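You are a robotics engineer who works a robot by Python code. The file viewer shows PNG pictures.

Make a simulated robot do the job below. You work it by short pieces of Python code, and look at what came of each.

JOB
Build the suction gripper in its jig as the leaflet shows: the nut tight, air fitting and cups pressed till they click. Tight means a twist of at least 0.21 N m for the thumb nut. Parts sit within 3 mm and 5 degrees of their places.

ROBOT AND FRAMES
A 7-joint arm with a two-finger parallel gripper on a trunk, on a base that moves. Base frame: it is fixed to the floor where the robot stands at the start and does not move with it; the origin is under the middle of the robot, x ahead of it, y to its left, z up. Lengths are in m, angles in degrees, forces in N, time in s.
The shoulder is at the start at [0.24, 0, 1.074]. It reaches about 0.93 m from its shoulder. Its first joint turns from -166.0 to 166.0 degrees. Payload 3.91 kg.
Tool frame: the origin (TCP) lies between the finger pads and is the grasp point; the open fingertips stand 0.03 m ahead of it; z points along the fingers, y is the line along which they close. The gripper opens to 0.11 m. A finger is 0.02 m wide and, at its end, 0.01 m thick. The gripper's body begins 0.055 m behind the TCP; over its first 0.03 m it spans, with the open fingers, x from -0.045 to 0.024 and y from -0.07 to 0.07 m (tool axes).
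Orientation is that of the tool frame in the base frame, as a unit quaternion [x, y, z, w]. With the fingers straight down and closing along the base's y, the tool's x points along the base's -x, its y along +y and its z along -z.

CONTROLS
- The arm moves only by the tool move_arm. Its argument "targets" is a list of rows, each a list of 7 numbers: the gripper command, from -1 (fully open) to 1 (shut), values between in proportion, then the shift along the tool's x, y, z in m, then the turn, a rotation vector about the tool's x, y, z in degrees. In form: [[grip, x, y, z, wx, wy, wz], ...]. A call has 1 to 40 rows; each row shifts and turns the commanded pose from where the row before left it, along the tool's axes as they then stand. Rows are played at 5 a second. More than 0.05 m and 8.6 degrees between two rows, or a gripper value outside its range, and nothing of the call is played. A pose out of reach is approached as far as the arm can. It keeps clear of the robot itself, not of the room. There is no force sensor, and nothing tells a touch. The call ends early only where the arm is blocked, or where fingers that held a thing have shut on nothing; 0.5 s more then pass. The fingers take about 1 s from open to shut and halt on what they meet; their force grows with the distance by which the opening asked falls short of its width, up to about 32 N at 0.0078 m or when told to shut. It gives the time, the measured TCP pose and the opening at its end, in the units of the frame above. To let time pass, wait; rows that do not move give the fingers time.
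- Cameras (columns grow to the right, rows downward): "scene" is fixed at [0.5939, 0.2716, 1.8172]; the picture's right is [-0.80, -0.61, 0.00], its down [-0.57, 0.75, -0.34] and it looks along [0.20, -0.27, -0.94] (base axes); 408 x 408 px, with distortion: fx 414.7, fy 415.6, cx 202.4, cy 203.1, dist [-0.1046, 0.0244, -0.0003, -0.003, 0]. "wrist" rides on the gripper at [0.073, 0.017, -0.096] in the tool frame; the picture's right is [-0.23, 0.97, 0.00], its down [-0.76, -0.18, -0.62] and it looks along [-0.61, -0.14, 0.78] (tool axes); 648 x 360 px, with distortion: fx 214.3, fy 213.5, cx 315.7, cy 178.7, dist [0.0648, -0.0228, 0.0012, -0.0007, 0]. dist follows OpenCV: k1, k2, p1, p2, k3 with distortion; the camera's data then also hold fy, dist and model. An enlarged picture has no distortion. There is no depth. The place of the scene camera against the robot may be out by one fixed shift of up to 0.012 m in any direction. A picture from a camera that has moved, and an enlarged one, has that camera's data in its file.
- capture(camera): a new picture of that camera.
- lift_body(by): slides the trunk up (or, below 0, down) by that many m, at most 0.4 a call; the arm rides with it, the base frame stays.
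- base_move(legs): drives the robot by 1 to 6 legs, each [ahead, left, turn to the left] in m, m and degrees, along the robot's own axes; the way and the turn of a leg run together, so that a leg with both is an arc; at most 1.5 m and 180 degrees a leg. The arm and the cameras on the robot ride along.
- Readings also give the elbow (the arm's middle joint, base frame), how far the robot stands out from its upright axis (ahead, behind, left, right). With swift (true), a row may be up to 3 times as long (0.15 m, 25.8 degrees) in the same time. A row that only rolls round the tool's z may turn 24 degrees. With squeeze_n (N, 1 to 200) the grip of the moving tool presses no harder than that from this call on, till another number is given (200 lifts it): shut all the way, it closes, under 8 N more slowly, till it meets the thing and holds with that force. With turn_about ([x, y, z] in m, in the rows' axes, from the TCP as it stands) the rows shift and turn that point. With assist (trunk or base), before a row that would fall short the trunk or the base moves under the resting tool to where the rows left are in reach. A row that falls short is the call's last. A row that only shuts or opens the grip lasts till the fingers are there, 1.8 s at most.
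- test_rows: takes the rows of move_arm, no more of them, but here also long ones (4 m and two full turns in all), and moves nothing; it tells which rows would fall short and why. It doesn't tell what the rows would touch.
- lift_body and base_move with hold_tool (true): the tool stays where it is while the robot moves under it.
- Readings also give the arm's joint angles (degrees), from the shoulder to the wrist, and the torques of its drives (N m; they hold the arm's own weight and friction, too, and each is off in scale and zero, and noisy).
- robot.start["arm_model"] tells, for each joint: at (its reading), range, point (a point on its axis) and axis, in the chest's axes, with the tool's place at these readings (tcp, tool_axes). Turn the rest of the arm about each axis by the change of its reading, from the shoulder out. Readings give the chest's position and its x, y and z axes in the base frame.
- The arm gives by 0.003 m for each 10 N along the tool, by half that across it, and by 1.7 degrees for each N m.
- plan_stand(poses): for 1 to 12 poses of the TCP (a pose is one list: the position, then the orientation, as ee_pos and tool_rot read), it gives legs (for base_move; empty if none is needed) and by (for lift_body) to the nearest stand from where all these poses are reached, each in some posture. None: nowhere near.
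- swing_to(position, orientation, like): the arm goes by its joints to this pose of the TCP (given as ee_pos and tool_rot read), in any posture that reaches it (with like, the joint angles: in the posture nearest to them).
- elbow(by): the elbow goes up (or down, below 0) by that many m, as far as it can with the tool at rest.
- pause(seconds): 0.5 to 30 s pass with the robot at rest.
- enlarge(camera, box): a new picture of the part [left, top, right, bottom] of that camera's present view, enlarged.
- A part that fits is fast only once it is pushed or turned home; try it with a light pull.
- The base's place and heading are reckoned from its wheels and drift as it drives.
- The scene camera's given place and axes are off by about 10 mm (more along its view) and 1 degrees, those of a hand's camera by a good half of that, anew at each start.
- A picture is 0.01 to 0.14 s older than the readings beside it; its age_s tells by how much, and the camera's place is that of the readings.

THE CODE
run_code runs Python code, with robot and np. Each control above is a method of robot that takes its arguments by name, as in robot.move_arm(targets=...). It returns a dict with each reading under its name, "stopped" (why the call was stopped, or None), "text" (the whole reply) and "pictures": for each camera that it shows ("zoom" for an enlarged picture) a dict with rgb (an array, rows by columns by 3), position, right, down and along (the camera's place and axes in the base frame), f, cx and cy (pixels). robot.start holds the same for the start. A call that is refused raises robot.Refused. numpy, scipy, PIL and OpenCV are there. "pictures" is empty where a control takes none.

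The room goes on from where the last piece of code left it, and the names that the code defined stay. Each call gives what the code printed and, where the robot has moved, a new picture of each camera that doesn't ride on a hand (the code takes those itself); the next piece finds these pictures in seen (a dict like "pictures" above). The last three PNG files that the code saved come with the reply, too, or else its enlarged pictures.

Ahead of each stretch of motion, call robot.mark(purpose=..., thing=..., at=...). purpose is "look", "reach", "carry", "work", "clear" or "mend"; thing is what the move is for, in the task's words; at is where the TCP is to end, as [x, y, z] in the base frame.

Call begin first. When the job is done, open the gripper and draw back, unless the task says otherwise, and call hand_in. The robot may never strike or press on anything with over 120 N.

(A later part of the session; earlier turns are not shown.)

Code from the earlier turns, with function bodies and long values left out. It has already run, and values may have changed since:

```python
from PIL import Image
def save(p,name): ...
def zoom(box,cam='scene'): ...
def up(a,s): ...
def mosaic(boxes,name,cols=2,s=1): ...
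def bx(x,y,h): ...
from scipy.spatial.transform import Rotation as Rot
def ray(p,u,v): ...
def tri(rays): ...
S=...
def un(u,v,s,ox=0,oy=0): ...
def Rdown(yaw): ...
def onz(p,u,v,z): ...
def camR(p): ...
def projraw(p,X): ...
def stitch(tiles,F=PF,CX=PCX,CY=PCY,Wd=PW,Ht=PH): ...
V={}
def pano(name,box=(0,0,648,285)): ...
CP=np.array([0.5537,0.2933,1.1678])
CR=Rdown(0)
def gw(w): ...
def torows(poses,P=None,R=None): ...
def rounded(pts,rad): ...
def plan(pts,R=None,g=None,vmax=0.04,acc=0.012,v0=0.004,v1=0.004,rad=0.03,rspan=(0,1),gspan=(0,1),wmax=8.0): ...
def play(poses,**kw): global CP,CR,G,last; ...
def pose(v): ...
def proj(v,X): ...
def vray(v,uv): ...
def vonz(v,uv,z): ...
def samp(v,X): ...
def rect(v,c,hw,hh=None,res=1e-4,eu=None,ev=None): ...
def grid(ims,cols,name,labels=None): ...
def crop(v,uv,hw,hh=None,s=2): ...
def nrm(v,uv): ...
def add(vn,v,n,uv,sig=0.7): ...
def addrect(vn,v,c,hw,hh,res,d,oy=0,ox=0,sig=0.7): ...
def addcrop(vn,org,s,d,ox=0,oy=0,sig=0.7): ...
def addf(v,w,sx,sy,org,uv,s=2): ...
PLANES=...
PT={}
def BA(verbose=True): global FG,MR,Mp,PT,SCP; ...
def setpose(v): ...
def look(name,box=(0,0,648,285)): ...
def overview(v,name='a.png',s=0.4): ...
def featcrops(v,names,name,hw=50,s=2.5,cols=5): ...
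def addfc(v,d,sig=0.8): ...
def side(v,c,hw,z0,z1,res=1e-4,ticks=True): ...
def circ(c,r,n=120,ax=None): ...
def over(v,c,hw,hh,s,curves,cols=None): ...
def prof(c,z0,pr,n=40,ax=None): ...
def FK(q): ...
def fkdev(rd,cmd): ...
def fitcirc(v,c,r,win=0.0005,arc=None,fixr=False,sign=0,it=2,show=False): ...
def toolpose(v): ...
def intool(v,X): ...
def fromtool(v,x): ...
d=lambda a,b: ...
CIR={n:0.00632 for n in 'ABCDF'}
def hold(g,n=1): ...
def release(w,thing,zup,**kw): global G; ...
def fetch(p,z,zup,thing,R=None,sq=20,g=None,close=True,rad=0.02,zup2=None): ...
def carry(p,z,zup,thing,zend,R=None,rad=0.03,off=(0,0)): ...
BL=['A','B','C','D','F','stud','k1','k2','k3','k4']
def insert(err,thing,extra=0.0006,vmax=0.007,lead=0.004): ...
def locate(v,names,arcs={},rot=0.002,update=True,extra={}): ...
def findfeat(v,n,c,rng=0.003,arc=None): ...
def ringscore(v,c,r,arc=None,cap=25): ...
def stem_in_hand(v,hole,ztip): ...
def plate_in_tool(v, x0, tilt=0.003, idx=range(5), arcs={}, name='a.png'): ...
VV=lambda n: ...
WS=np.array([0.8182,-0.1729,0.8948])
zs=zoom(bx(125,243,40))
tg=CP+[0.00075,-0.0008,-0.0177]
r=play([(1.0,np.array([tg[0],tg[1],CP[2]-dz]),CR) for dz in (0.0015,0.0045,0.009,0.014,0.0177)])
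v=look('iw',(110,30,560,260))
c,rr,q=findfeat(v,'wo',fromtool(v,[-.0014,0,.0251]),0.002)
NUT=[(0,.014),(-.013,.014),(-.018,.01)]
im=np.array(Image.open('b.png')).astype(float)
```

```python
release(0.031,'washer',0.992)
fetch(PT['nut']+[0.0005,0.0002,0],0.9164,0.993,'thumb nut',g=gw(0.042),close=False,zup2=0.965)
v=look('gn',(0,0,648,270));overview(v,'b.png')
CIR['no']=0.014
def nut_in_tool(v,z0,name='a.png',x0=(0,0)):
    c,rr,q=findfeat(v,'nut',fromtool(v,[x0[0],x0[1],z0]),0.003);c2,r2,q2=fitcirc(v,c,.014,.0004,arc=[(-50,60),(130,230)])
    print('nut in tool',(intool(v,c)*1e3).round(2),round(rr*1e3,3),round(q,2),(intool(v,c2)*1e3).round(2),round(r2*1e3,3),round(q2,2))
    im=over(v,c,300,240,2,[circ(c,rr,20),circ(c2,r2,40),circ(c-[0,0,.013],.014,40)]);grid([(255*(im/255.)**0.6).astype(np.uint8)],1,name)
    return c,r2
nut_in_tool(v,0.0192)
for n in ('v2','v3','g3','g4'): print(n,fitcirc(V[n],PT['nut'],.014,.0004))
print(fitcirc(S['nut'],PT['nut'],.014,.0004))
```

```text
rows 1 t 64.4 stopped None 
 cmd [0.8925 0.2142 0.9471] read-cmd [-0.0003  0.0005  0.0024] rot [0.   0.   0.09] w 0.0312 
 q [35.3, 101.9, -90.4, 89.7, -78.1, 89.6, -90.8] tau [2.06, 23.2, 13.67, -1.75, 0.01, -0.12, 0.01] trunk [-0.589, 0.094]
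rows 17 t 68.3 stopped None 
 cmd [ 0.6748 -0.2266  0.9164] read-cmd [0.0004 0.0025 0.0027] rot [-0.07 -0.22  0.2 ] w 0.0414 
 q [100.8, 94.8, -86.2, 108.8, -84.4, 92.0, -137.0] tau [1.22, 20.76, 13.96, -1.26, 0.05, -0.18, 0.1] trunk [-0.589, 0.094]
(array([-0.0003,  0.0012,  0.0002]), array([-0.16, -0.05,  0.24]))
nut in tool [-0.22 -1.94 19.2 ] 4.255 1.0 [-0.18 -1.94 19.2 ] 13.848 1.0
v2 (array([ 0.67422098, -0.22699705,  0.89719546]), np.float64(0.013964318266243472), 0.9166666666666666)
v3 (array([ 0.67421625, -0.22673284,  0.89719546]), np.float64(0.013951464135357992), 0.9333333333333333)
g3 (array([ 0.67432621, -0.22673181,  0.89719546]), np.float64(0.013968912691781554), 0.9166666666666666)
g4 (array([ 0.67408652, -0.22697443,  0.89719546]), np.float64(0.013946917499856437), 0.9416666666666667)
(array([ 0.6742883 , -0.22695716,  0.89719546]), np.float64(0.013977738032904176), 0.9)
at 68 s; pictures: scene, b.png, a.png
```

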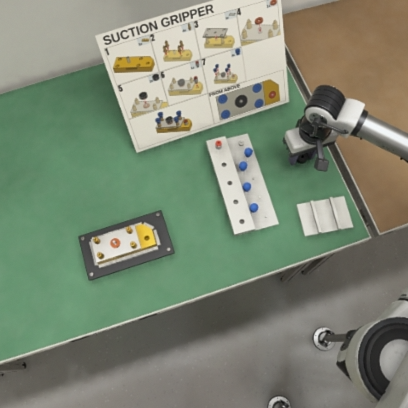

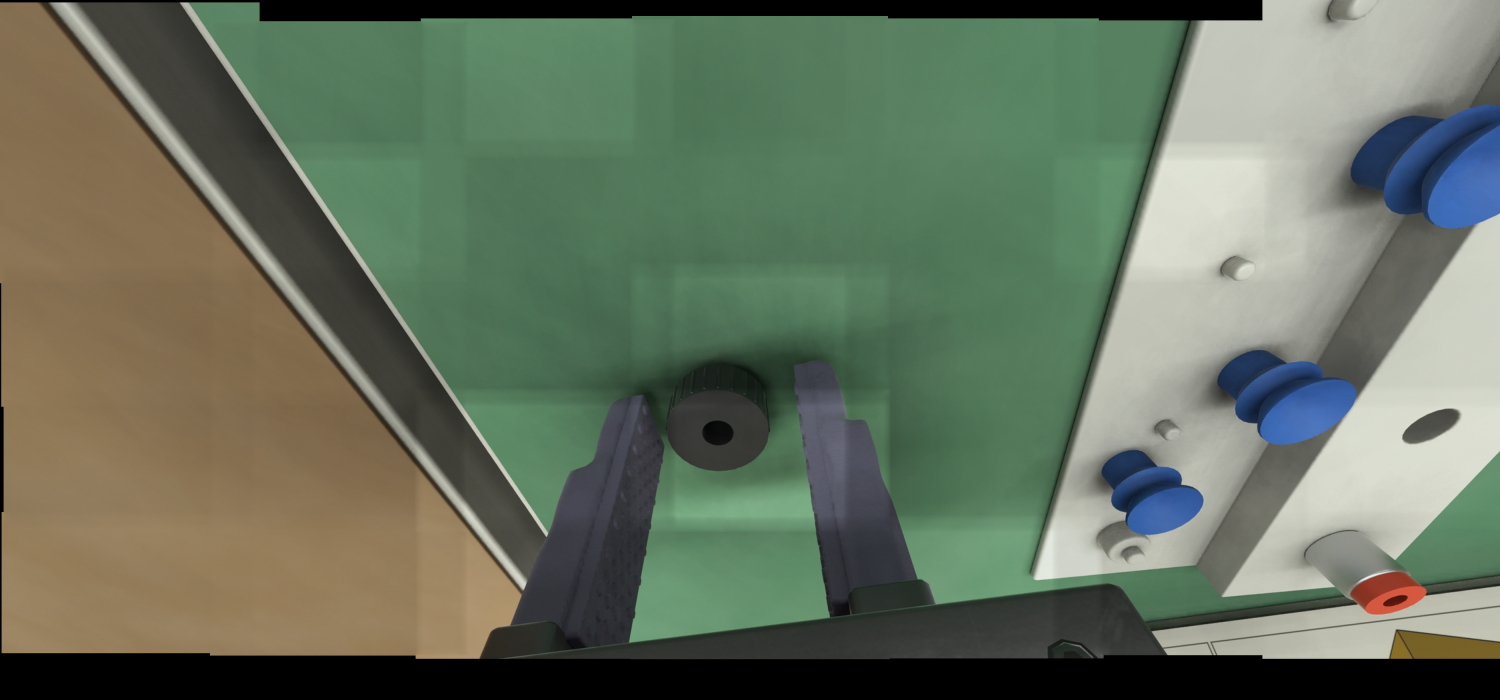

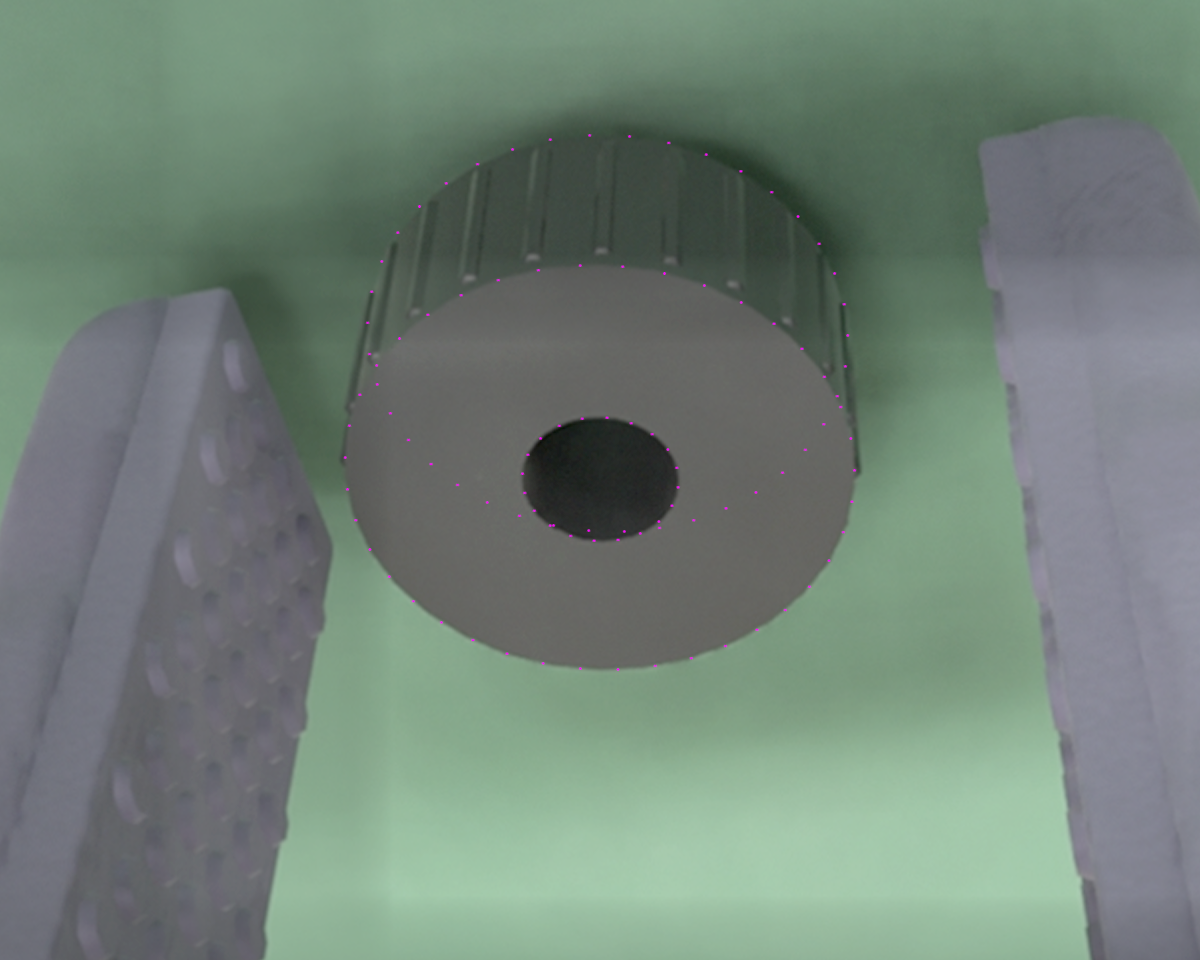

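```python
for vn,ns in {'gn':['c3','c4','hs4','fit','nut'],'gw':['c3','c4','hs4','fit'],'S.t1':['fit'],'v2':['fit']}.items():
    x=VV(vn)
    for n in ns:
        CIR['nut']=.00428;c,rr,q=findfeat(x,n,PT[n],0.0035);print(vn,n,((c-PT[n])*1e3).round(2),round(rr*1e3,2),round(q,2))
        if n=='fit':
            CIR['tmp']=.0029;c,rr,q=findfeat(x,'tmp',PT[n],0.0035);print('   hole',((c-PT[n])*1e3).round(2),round(rr*1e3,2),round(q,2))
        if q>.7: add(vn.split('.')[0],x,n,proj(x,c),0.6)
def BA2():
    keep={n:PT[n].copy() for n in BL};scm=np.mean([PT[n] for n in PLANES[-1]],0)
    BA(False);sh=np.mean([PT[n] for n in PLANES[-1]],0)-scm;print('jig shift',sh);PT.update({n:x+sh for n,x in keep.items()})
BA2();print(PT['fit'],PT['nut'],intool(v,PT['nut']))
zs=zoom(bx(117,243,25));Image.fromarray(up(zs['rgb'],2)).save('c.png')
```

```text
gn c3 [-0.07 -2.1   0.  ] 9.94 0.97
gn c4 [-0.44 -1.91  0.  ] 9.91 0.97
gn hs4 [ 0.08 -2.6   0.  ] 5.96 0.85
gn fit [-1.76 -2.54  0.  ] 7.12 0.96
   hole [-1.69 -2.55  0.  ] 2.84 1.0
gn nut [-0.43 -1.52  0.  ] 4.26 1.0
gw c3 [-0.02  0.02  0.  ] 10.0 0.82
gw c4 [ 0.02 -0.04  0.  ] 9.99 0.9
gw hs4 [ 0.22 -0.11  0.  ] 6.04 1.0
gw fit [-0.15  0.08  0.  ] 7.22 0.97
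   hole [-0.15  0.1   0.  ] 2.91 1.0
S.t1 fit [ 0.02 -0.03  0.  ] 7.17 0.92
   hole [ 0.06 -0.06  0.  ] 2.86 1.0
v2 fit [-0.09 -0.07  0.  ] 7.32 0.78
   hole [-0.09 -0.03  0.  ] 2.78 0.93
rms 0.59 bad [(('v2', 'c2'), array([-3.2,  0.3]))] finger [ 0.1  0.4  0.4 -0.   0.5 -0.1 -0.3  0.4  0.4 -0.4 -0.2 -0.1 -0.4 -0.7 -0.2  0.4]
scene [-0.0119 -0.001  -0.004 ] [ 0.5  -1.18 -0.27] mount [0.0098 0.0059 0.0029] [0.0002 0.0001 0.0004] [-0.1   0.28 -0.41] [0.05 0.05 0.05] FG [0.0097 0.0008 0.03  ]
g2 [0.0003 0.0006 0.0002] [-0.06  0.02 -0.03]
g3 [-0.     -0.001   0.0007] [-0.01  0.07  0.05]
g4 [ 0.0002 -0.0002 -0.0003] [-0.03 -0.17  0.02]
gn [0.0002 0.0011 0.0002] [-0.03 -0.03  0.19]
gw [-0.0008  0.0002 -0.0002] [ 0.03 -0.03  0.16]
h2 [-0.0001  0.0007 -0.0001] [-0.02  0.09 -0.01]
h3 [-0.     0.001 -0.   ] [ 0.03 -0.02 -0.02]
h4 [-0.0004 -0.0003 -0.0001] [-0.06 -0.06 -0.03]
hp [-0.0006 -0.001   0.0001] [-0.06  0.14 -0.1 ]
i2 [-0.      0.0004  0.001 ] [-0.06  0.01  0.01]
v0 [-0.0024 -0.0024  0.0002] [-0.02  0.05  0.03]
v1 [ 0.0001 -0.0002 -0.0004] [-0.04  0.08  0.07]
v2 [ 0.0012 -0.0004  0.0007] [-0.24  0.06 -0.03]
v3 [-0.0002 -0.     -0.0009] [ 0.13 -0.13 -0.1 ]
v4 [ 0.0001 -0.0002 -0.0005] [ 0.13 -0.03 -0.11]
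v5 [ 0.0003 -0.0005 -0.0002] [ 0.23 -0.11 -0.12]
jig shift [ 0.00008896 -0.00000721 -0.00010463]
[ 0.85531712 -0.12589615  0.91766361] [ 0.67436847 -0.22766474  0.89672373] [-0.0007675  -0.00207695  0.01991013]
at 68 s; pictures: c.png
```

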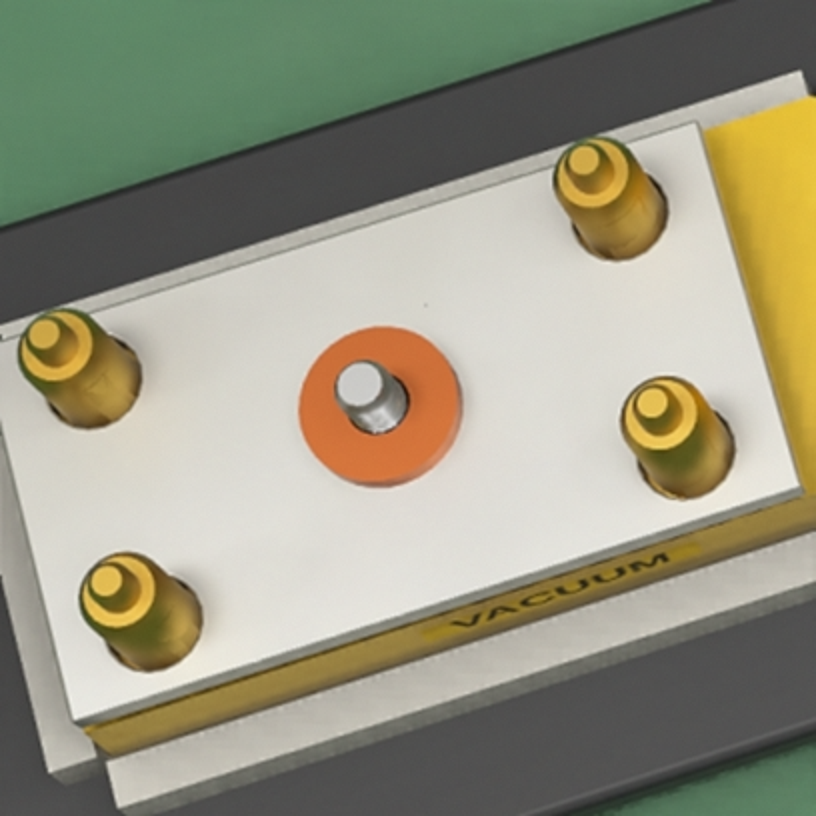

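```python
tg=CP+CR.apply([-0.0007,-0.0017,0.0009])
robot.mark(purpose='reach',thing='thumb nut',at=tg.tolist())
r=play([(gw(0.036),tg,CR),(1.0,tg,CR)],squeeze_n=22);print(fkdev(r,(CP,CR)))
v=look('gn2',(250,120,360,225));c,r2=nut_in_tool(v,0.019)
if 0.025<r['gripper_width']<0.030:
    carry(PT['stud'],0.973,0.998,'thumb nut',0.966,R=Rdown(32),off=(0.0003,-0.0007),rad=0.02)
    v=look('hn',(130,0,560,280));overview(v,'b.png')
    locate(v,['F','scnl','scnr','scfl','scfr'])
    c,r2=nut_in_tool(v,0.019);print('vs stud',c-PT['stud'])
```

```text
rows 2 t 69.9 stopped None 
 cmd [ 0.6744 -0.2284  0.9155] read-cmd [0.0002 0.0007 0.0013] rot [-0.07 -0.22  0.2 ] w 0.0264 
 q [100.8, 94.7, -86.3, 108.5, -84.5, 91.9, -137.4] tau [1.47, 20.11, 13.76, -0.9, 0.0, -0.16, 0.01] trunk [-0.589, 0.094]
(array([0.0004, 0.0012, 0.0001]), array([-0.11, -0.12,  0.33]))
nut in tool [ 0.4  -0.05 19.  ] 4.306 1.0 [ 0.43 -0.04 19.  ] 14.003 0.97
rows 18 t 73.9 stopped None 
 cmd [0.8931 0.2141 0.973 ] read-cmd [0.0002 0.0019 0.    ] rot [ 0.22  0.06 -0.06] w 0.0264 
 q [34.8, 100.2, -85.2, 88.4, -79.7, 94.8, -157.5] tau [2.12, 23.38, 13.78, -1.43, -0.03, -0.14, 0.05] trunk [-0.589, 0.094]
(array([-0.0004,  0.0022, -0.001 ]), array([ 0.28,  0.05, -0.03]))
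located with ['F', 'scnl', 'scfr'] dev [-0.59  1.77 -0.82] [0.22 0.06 0.08] block [-0.06 -0.17] 0.04 res [ 0.   0.   0.  -0.1 -0.1  0.1]
nut in tool [ 0.39 -0.05 19.  ] 4.306 1.0 [ 0.42 -0.04 19.  ] 13.991 0.94
vs stud [-0.00056265  0.00105824  0.0205543 ]
at 74 s; pictures: scene, b.png, a.png
```

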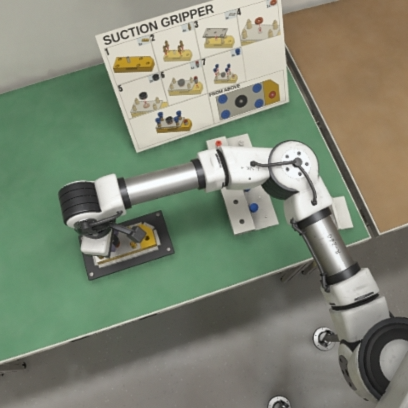

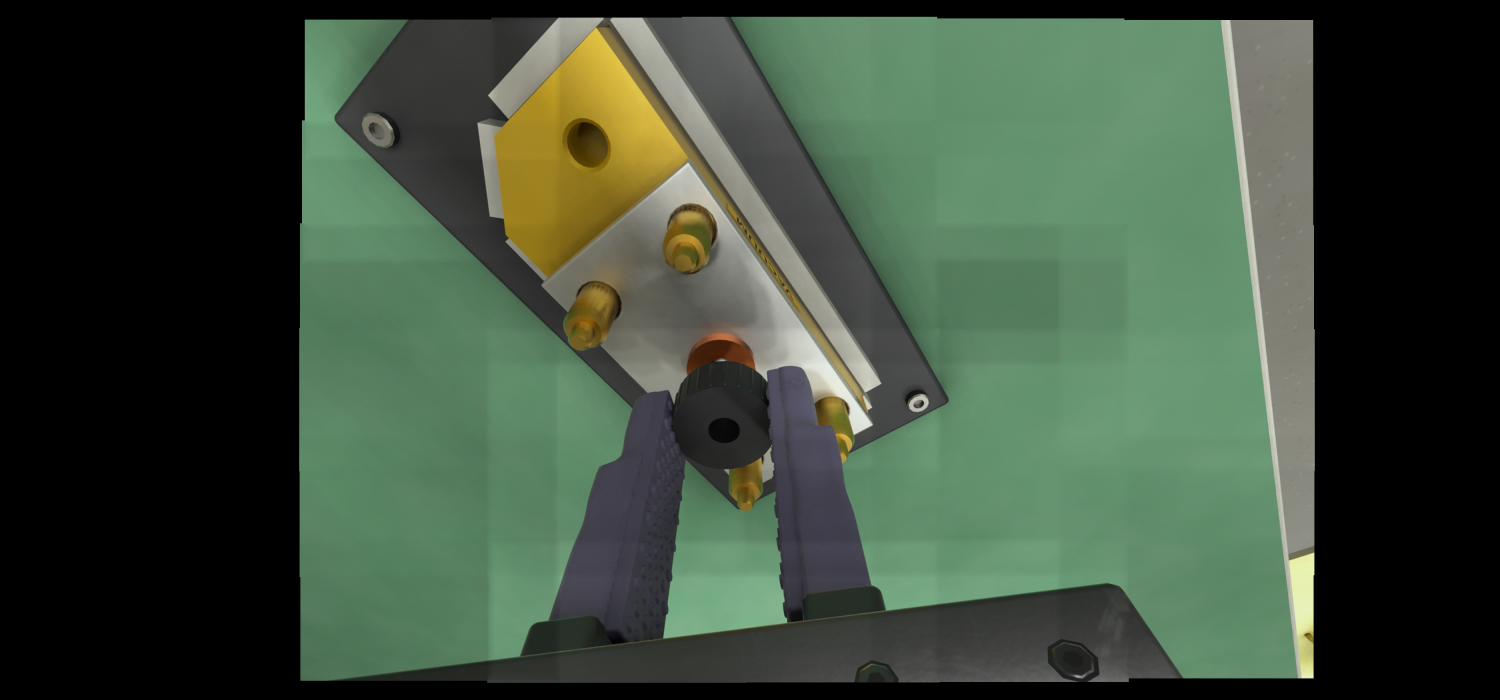

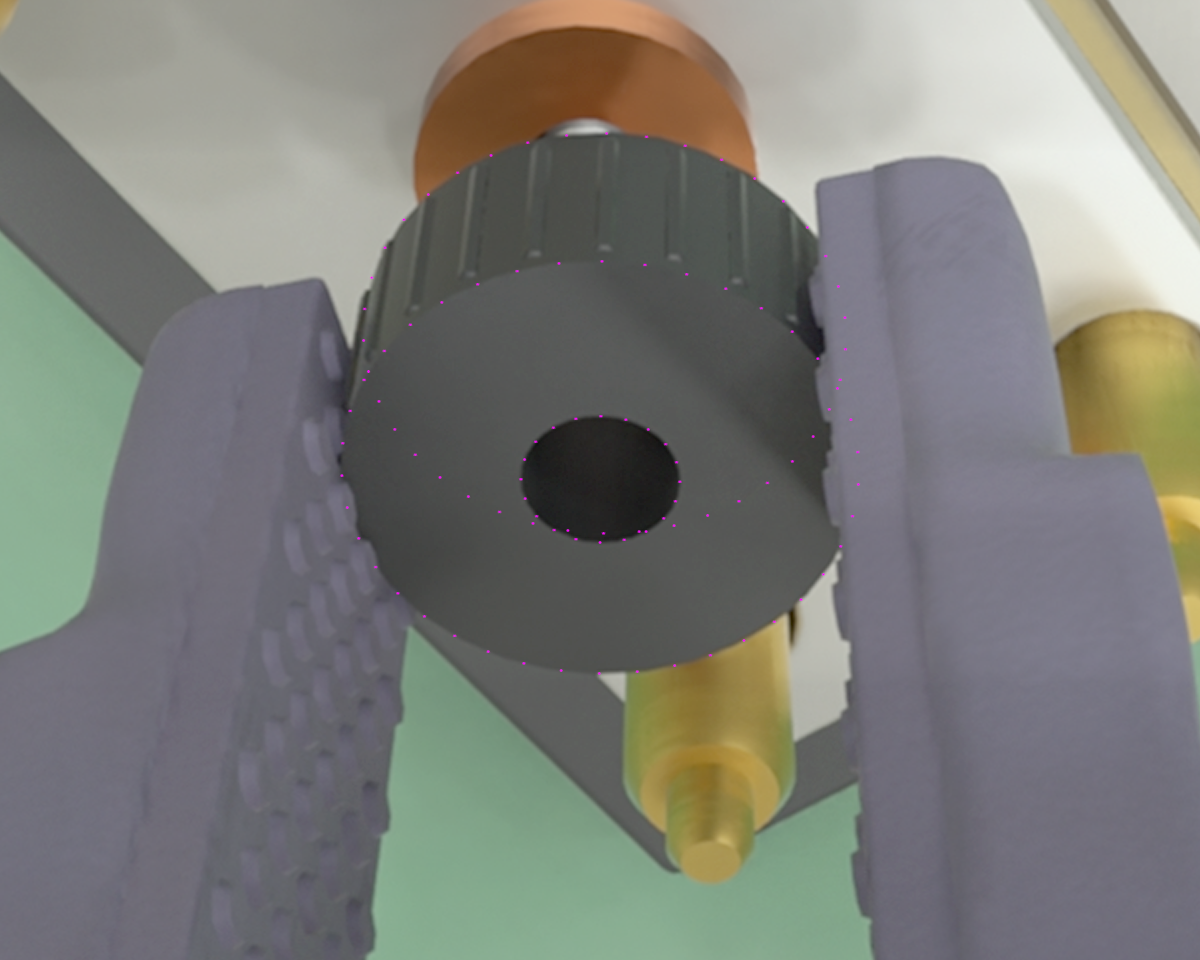

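```python
for n in 'ABCD':
    cs=[]
    for vn in ('hw','iw','hn'):
        c_,rr,q=findfeat(V[vn],'tip',PT[n]+[0,0,.0332],0.001)
        if q>.8 and abs(rr-.00203)<1e-4: cs.append(c_);print(n,vn,((c_-PT[n])*1e3).round(2))
    PT['t'+n]=np.mean(cs,0) if cs else PT[n]+[0,0,.0332];CIR['t'+n]=.00203
BL+=['tA','tB','tC','tD']
tg=CP+[0.0006,-0.0009,-0.0062]
robot.mark(purpose='carry',thing='thumb nut',at=tg.tolist())
r=play([(1.0,np.array([tg[0],tg[1],CP[2]-dz]),CR) for dz in (0.001,0.0035,0.0062)]);print(fkdev(r,(CP,CR)))
ALLF=['F','scnl','scnr','scfl','scfr','tA','tB','tC','tD']
def nutlook(name,z0=0.019):
    global v
    v=look(name,(110,0,600,270));overview(v,'b.png')
    locate(v,ALLF)
    c,r2=nut_in_tool(v,z0);print('vs stud',((c-PT['stud'])*1e3).round(2));return c
c=nutlook('n1')
```

```text
A hw [-0.15 -0.14 33.2 ]
A iw [-0.14 -0.12 33.2 ]
A hn [-0.1  -0.22 33.2 ]
B iw [-0.26 -0.06 33.2 ]
D hw [-0.4  -0.08 33.2 ]
D iw [-0.41 -0.07 33.2 ]
D hn [-0.43 -0.14 33.2 ]
rows 3 t 74.9 stopped None 
 cmd [0.8937 0.2132 0.9668] read-cmd [-0.0008  0.0014  0.0003] rot [ 0.19  0.17 -0.06] w 0.0264 
 q [35.0, 99.8, -85.6, 88.6, -80.2, 94.4, -157.6] tau [1.1, 22.97, 13.78, -1.41, 0.12, -0.12, -0.06] trunk [-0.589, 0.094]
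(array([-0.0002,  0.0012, -0.0005]), array([ 0.18, -0.03, -0.04]))
located with ['F', 'scnl', 'scfr', 'tA', 'tB', 'tC', 'tD'] dev [-0.5   1.24 -1.16] [0.09 0.08 0.05] block [-0.05  0.08] -0.01 res [-0.  -0.5  0.  -0.1  0.   0.1  0.  -0.1 -0.4  0.1  1.4  2.7 -0.3 -0.2]
nut in tool [ 0.4  -0.05 19.  ] 4.302 1.0 [ 0.43 -0.04 19.  ] 13.971 0.96
vs stud [ 0.16 -0.49 14.02]
at 75 s; pictures: scene, b.png, a.png
```

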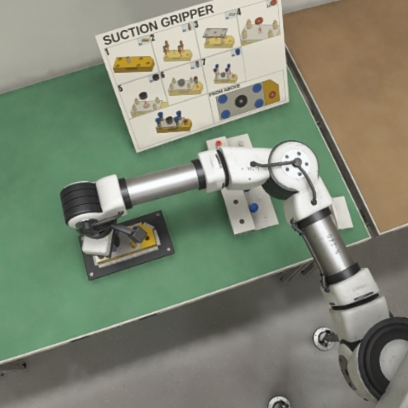

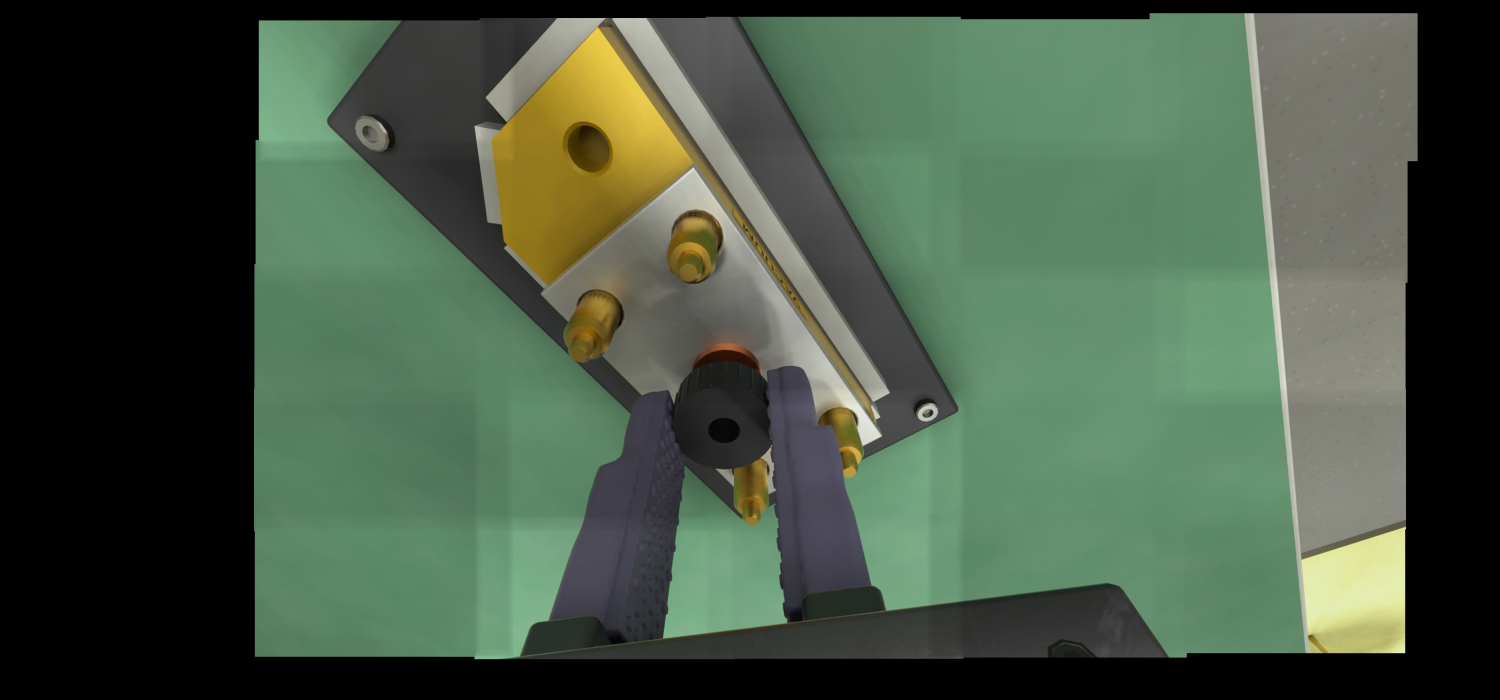

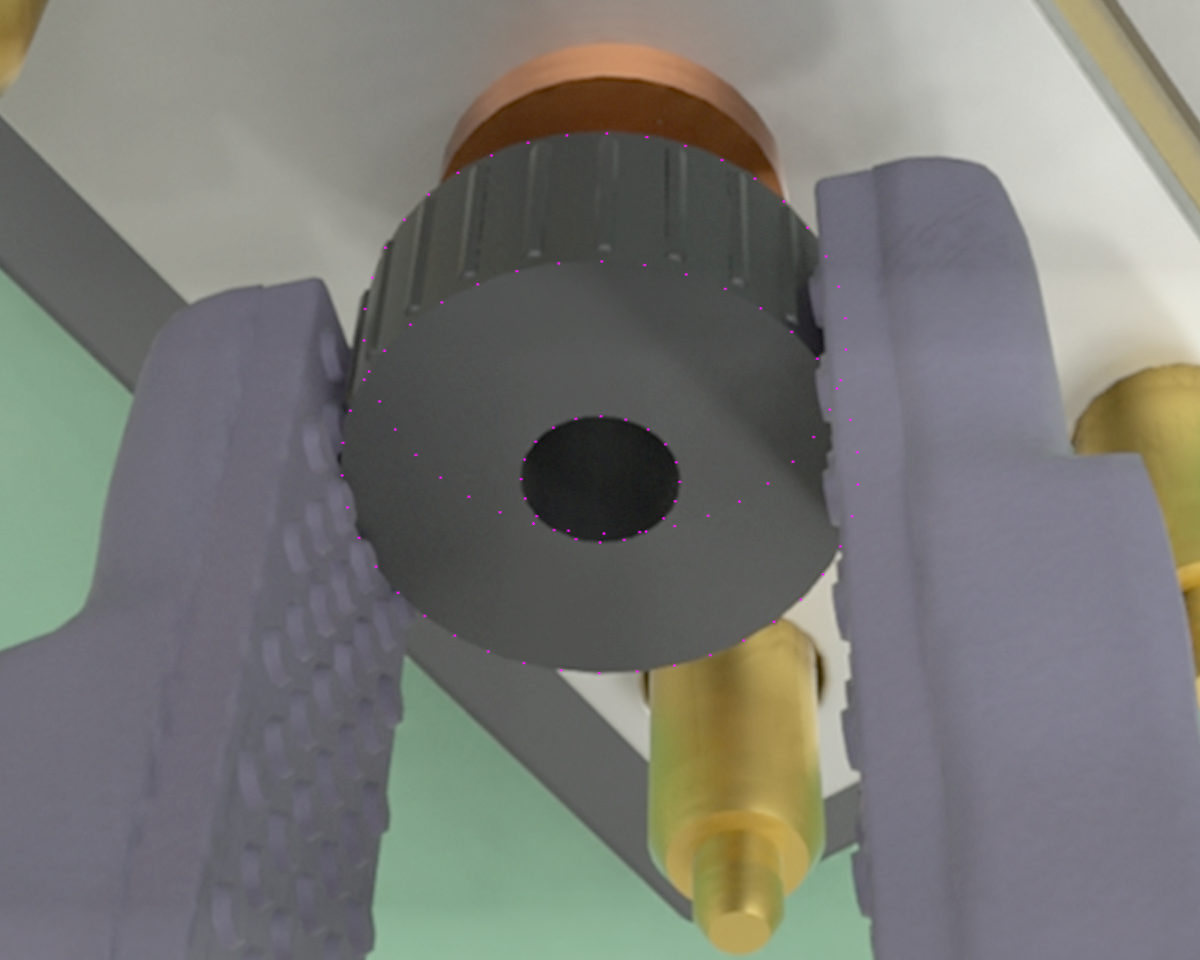

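```python
PT['tC']=vonz(v,v['ob']['tC'],PT['tC'][2])
tg=CP+[0,0.0002,-0.004]
robot.mark(purpose='carry',thing='thumb nut',at=tg.tolist())
r=play([(1.0,CP+(tg-CP)*k,CR) for k in (0.5,1)]);print(fkdev(r,(CP,CR)))
c=nutlook('n2')
```

```text
rows 2 t 75.6 stopped None 
 cmd [0.8937 0.2134 0.9628] read-cmd [-0.0008  0.001   0.0017] rot [ 0.03 -0.11 -0.06] w 0.0265 
 q [35.0, 99.6, -85.9, 88.9, -80.5, 94.2, -157.5] tau [1.84, 22.59, 12.87, -1.69, 0.03, -0.24, -0.01] trunk [-0.589, 0.094]
(array([-0.0009,  0.0013, -0.0002]), array([-0.01, -0.05,  0.08]))
located with ['F', 'scnl', 'scfr', 'tA', 'tB', 'tC', 'tD'] dev [-0.91  1.02  0.12] [ 0.02 -0.1   0.1 ] block [-0.41 -0.28] -0.18 res [ 0.4  0.8  0.4  0.3 -0.3 -0.   0.1 -0.5 -0.1  0.  -0.3  0.1  0.1 -0.5]
nut in tool [ 0.41 -0.04 19.  ] 4.31 1.0 [ 0.43 -0.04 19.  ] 14.015 0.94
vs stud [ 0.21 -0.24 11.29]
at 76 s; pictures: scene, b.png, a.png
```

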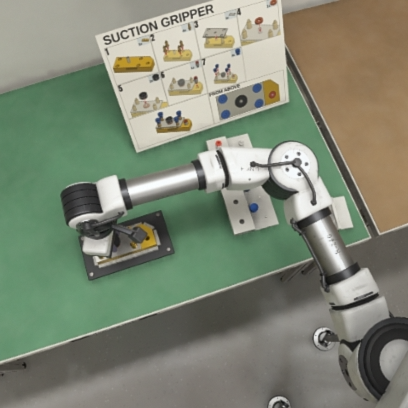

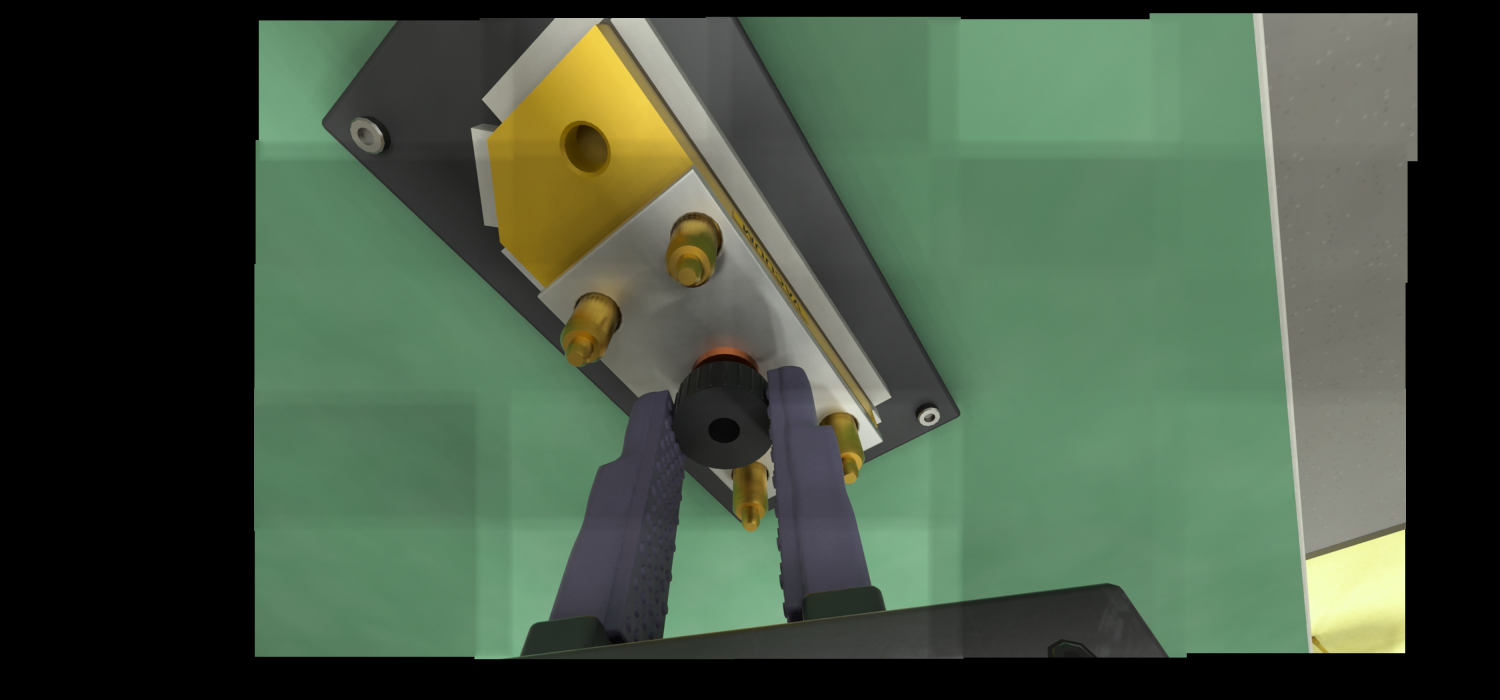

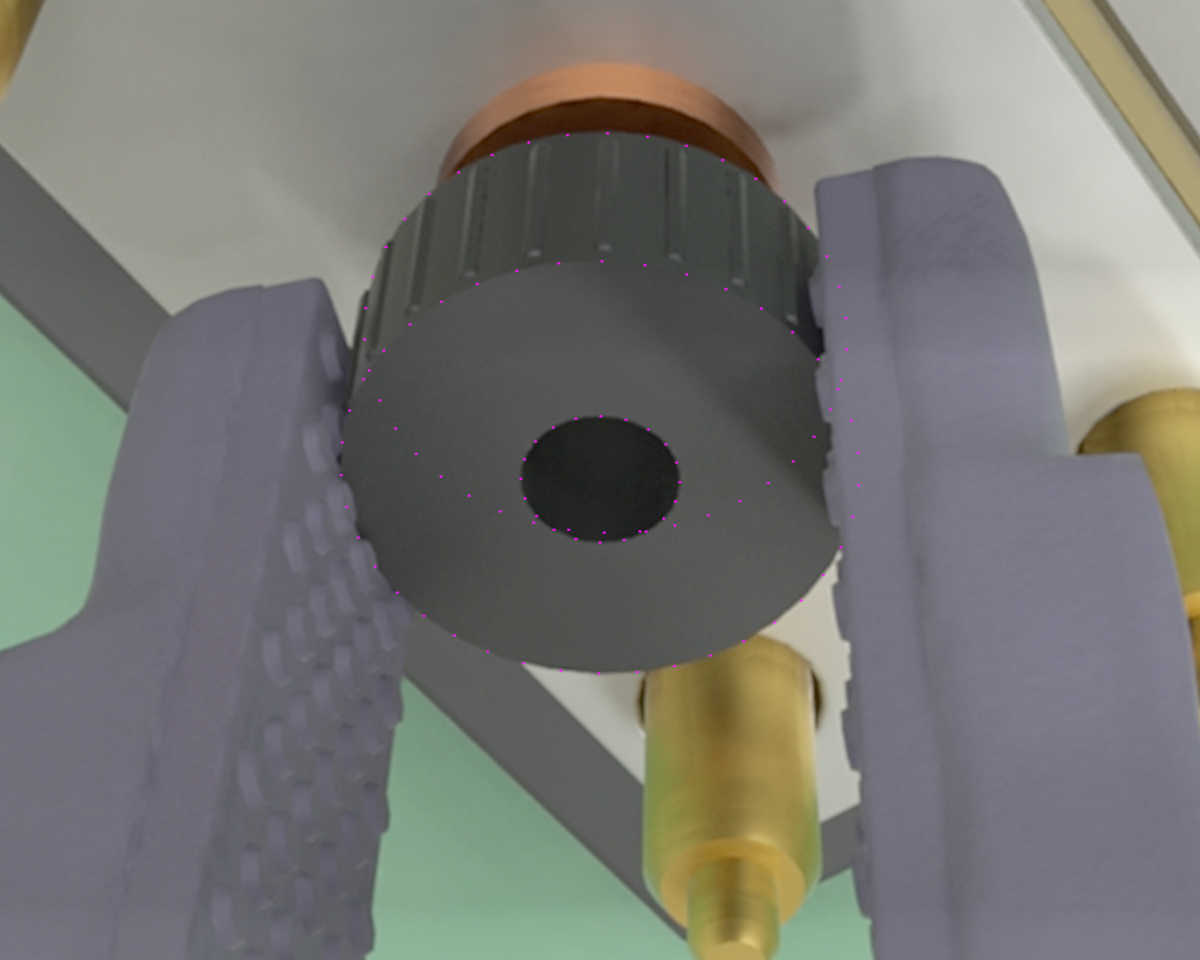

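```python
def spin(deg,dz,g=1.0,off=(0,0),step=22,shift=(0,0)):
    # deg > 0: clockwise from above; about the point off (tool x,y)
    off=np.array([off[0],off[1],0.]);ax=CP+CR.apply(off)
    n=int(np.ceil(abs(deg)/step+1));w=np.ones(n);w[0]=w[-1]=.5;fr=np.cumsum(w)/w.sum();out=[]
    for f in fr:
        R=CR*Rot.from_euler('z',deg*f,degrees=True);out.append((g,ax-R.apply(off)+np.array([shift[0],shift[1],-dz])*f,R))
    return out
robot.mark(purpose='work',thing='thumb nut',at=(CP-[0,0,.0025]).tolist())
ps=spin(320,0.0025,off=(0.0005,0))
print(robot.test_rows(targets=torows(ps))['text'])
r=play(ps);print(fkdev(r,(CP,CR)))
c=nutlook('n3')
```

```text
every row is in reach
rows 16 t 79.3 stopped None 
 cmd [0.8934 0.2136 0.9603] read-cmd [-0.0017  0.0019  0.003 ] rot [ 0.07 -0.09 -0.23] w 0.0265 
 q [34.4, 112.1, -99.0, 88.9, -67.5, 82.1, 159.3] tau [1.76, 21.22, 9.64, -2.64, 0.16, -0.03, 0.01] trunk [-0.589, 0.094]
(array([-0.0008,  0.0014,  0.0016]), array([-0.01,  0.02, -0.15]))
located with ['F', 'scnl', 'tA', 'tC', 'tD'] dev [1.48 1.23 1.46] [-0.   -0.21 -0.23] block [2.21 0.32] 0.09 res [-0.2  0.2 -0.1  0.2 -0.5 -0.3 -0.1  0.8  1.4 -1.4]
nut in tool [ 0.41 -0.04 19.  ] 4.311 1.0 [ 0.46 -0.05 19.  ] 14.021 0.97
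vs stud [ 0.39 -0.3  10.14]
at 79 s; pictures: scene, b.png, a.png
```

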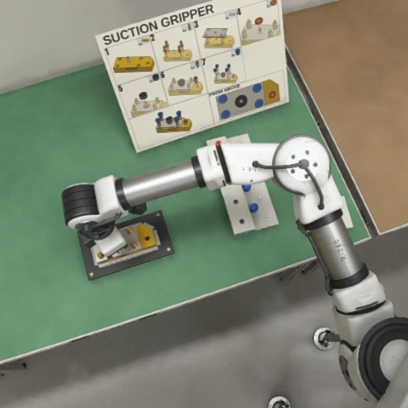

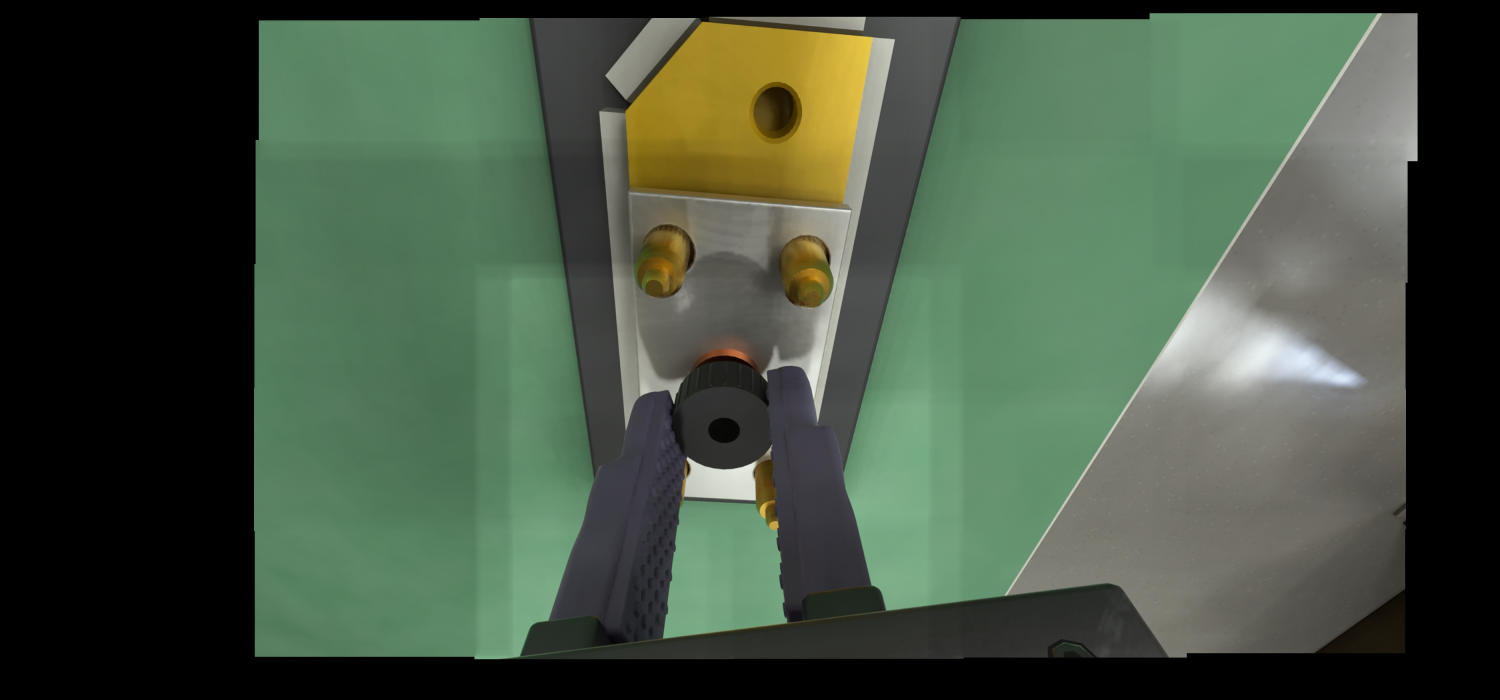

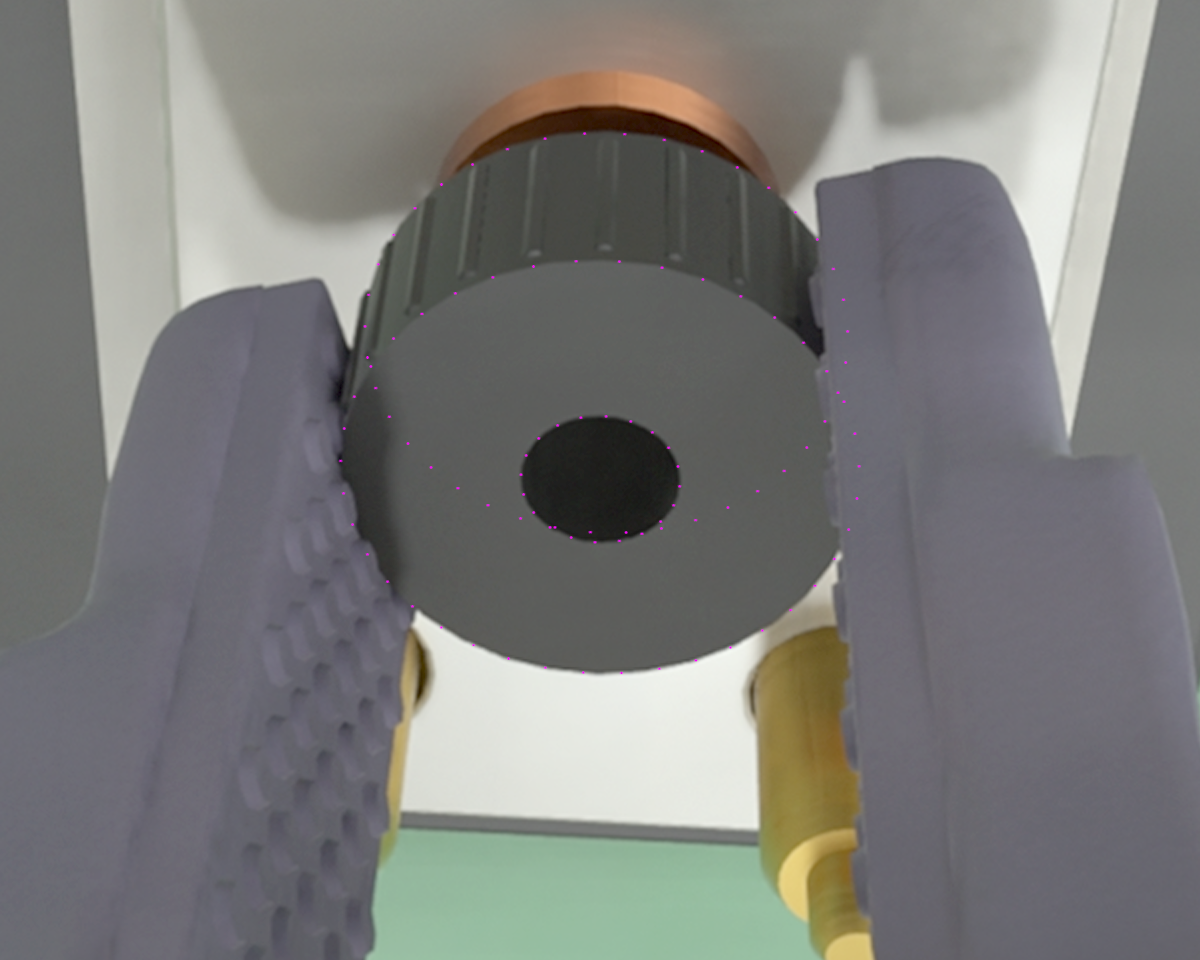

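```python
for n in BL: PT[n]=PT[n]-[0.00221,0.00032,0]
def regrip(back,sq,shift=(0,0),dz=0):
    ps=hold(gw(0.036))+spin(-back,dz,g=gw(0.036),step=23.5,shift=shift);ps.append((1.0,ps[-1][1],ps[-1][2]))
    r=play(ps,squeeze_n=sq);print(fkdev(r,(CP,CR)));return r
robot.mark(purpose='work',thing='thumb nut',at=[0.8933,0.2131,float(CP[2]-0.0011)])
regrip(324,10,shift=np.array([0.8932,0.2131])-CP[:2])
v=look('n4a',(250,120,360,225));nut_in_tool(v,0.0175,'c.png')
r=play(spin(326,0.00113,step=23.5));print(fkdev(r,(CP,CR)))
def nutlook(name,z0=0.0175,names=['F','tC','tD','tA','tB']):
    global v
    v=look(name,(150,0,480,270));overview(v,'b.png')
    locate(v,names)
    c,r2=nut_in_tool(v,z0)
    # place the nut on the stud's axis
    o,d=vray(v,proj(v,c));t=((PT['stud']-o)[:2]@d[:2])/(d[:2]@d[:2]);ca=o+t*d
    print('vs stud',((c-PT['stud'])*1e3).round(2),'on axis',((ca-PT['stud'])*1e3).round(2),'by size',((o+(c-o)*.01398/r2-PT['stud'])*1e3).round(2));return c
c=nutlook('n4',names=['F','tC','tD'])
```

```text
rows 17 t 84.6 stopped None 
 cmd [0.8932 0.2131 0.9603] read-cmd [-0.0014  0.      0.0012] rot [-0.18 -0.18  0.36] w 0.027 
 q [34.9, 96.0, -82.6, 89.3, -84.3, 97.2, -161.2] tau [1.54, 23.54, 13.77, -1.4, 0.02, -0.13, -0.05] trunk [-0.589, 0.094]
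(array([-0.0004,  0.0009, -0.0002]), array([ 0.04, -0.34,  0.33]))
nut in tool [-0.31 -0.17 17.5 ] 4.334 1.0 [-0.28 -0.13 17.5 ] 14.058 0.97
rows 15 t 88.0 stopped None 
 cmd [0.8932 0.2131 0.9592] read-cmd [-0.0002  0.0013  0.0004] rot [ 0.32 -0.06  0.21] w 0.027 
 q [34.8, 110.9, -97.9, 89.1, -68.7, 82.7, 161.6] tau [1.69, 22.94, 12.78, -2.98, -0.11, -0.19, 0.04] trunk [-0.589, 0.094]
(array([-0.0005,  0.0011,  0.001 ]), array([ 0.26, -0.06, -0.11]))
located with ['F', 'tC', 'tD'] dev [-0.7   1.06 -0.51] [ 0.37 -0.13 -0.09] block [0.05 0.01] -0.25 res [ 0.1  0.6 -0.5  0.1  0.4 -0.9]
nut in tool [-0.36 -0.17 17.5 ] 4.335 1.0 [-0.33 -0.14 17.5 ] 14.085 1.0
vs stud [0.5  0.15 8.54] on axis [ 0.26 -0.19  9.07] by size [ 0.13 -0.37  9.36]
at 88 s; pictures: scene, c.png, b.png, a.png
```

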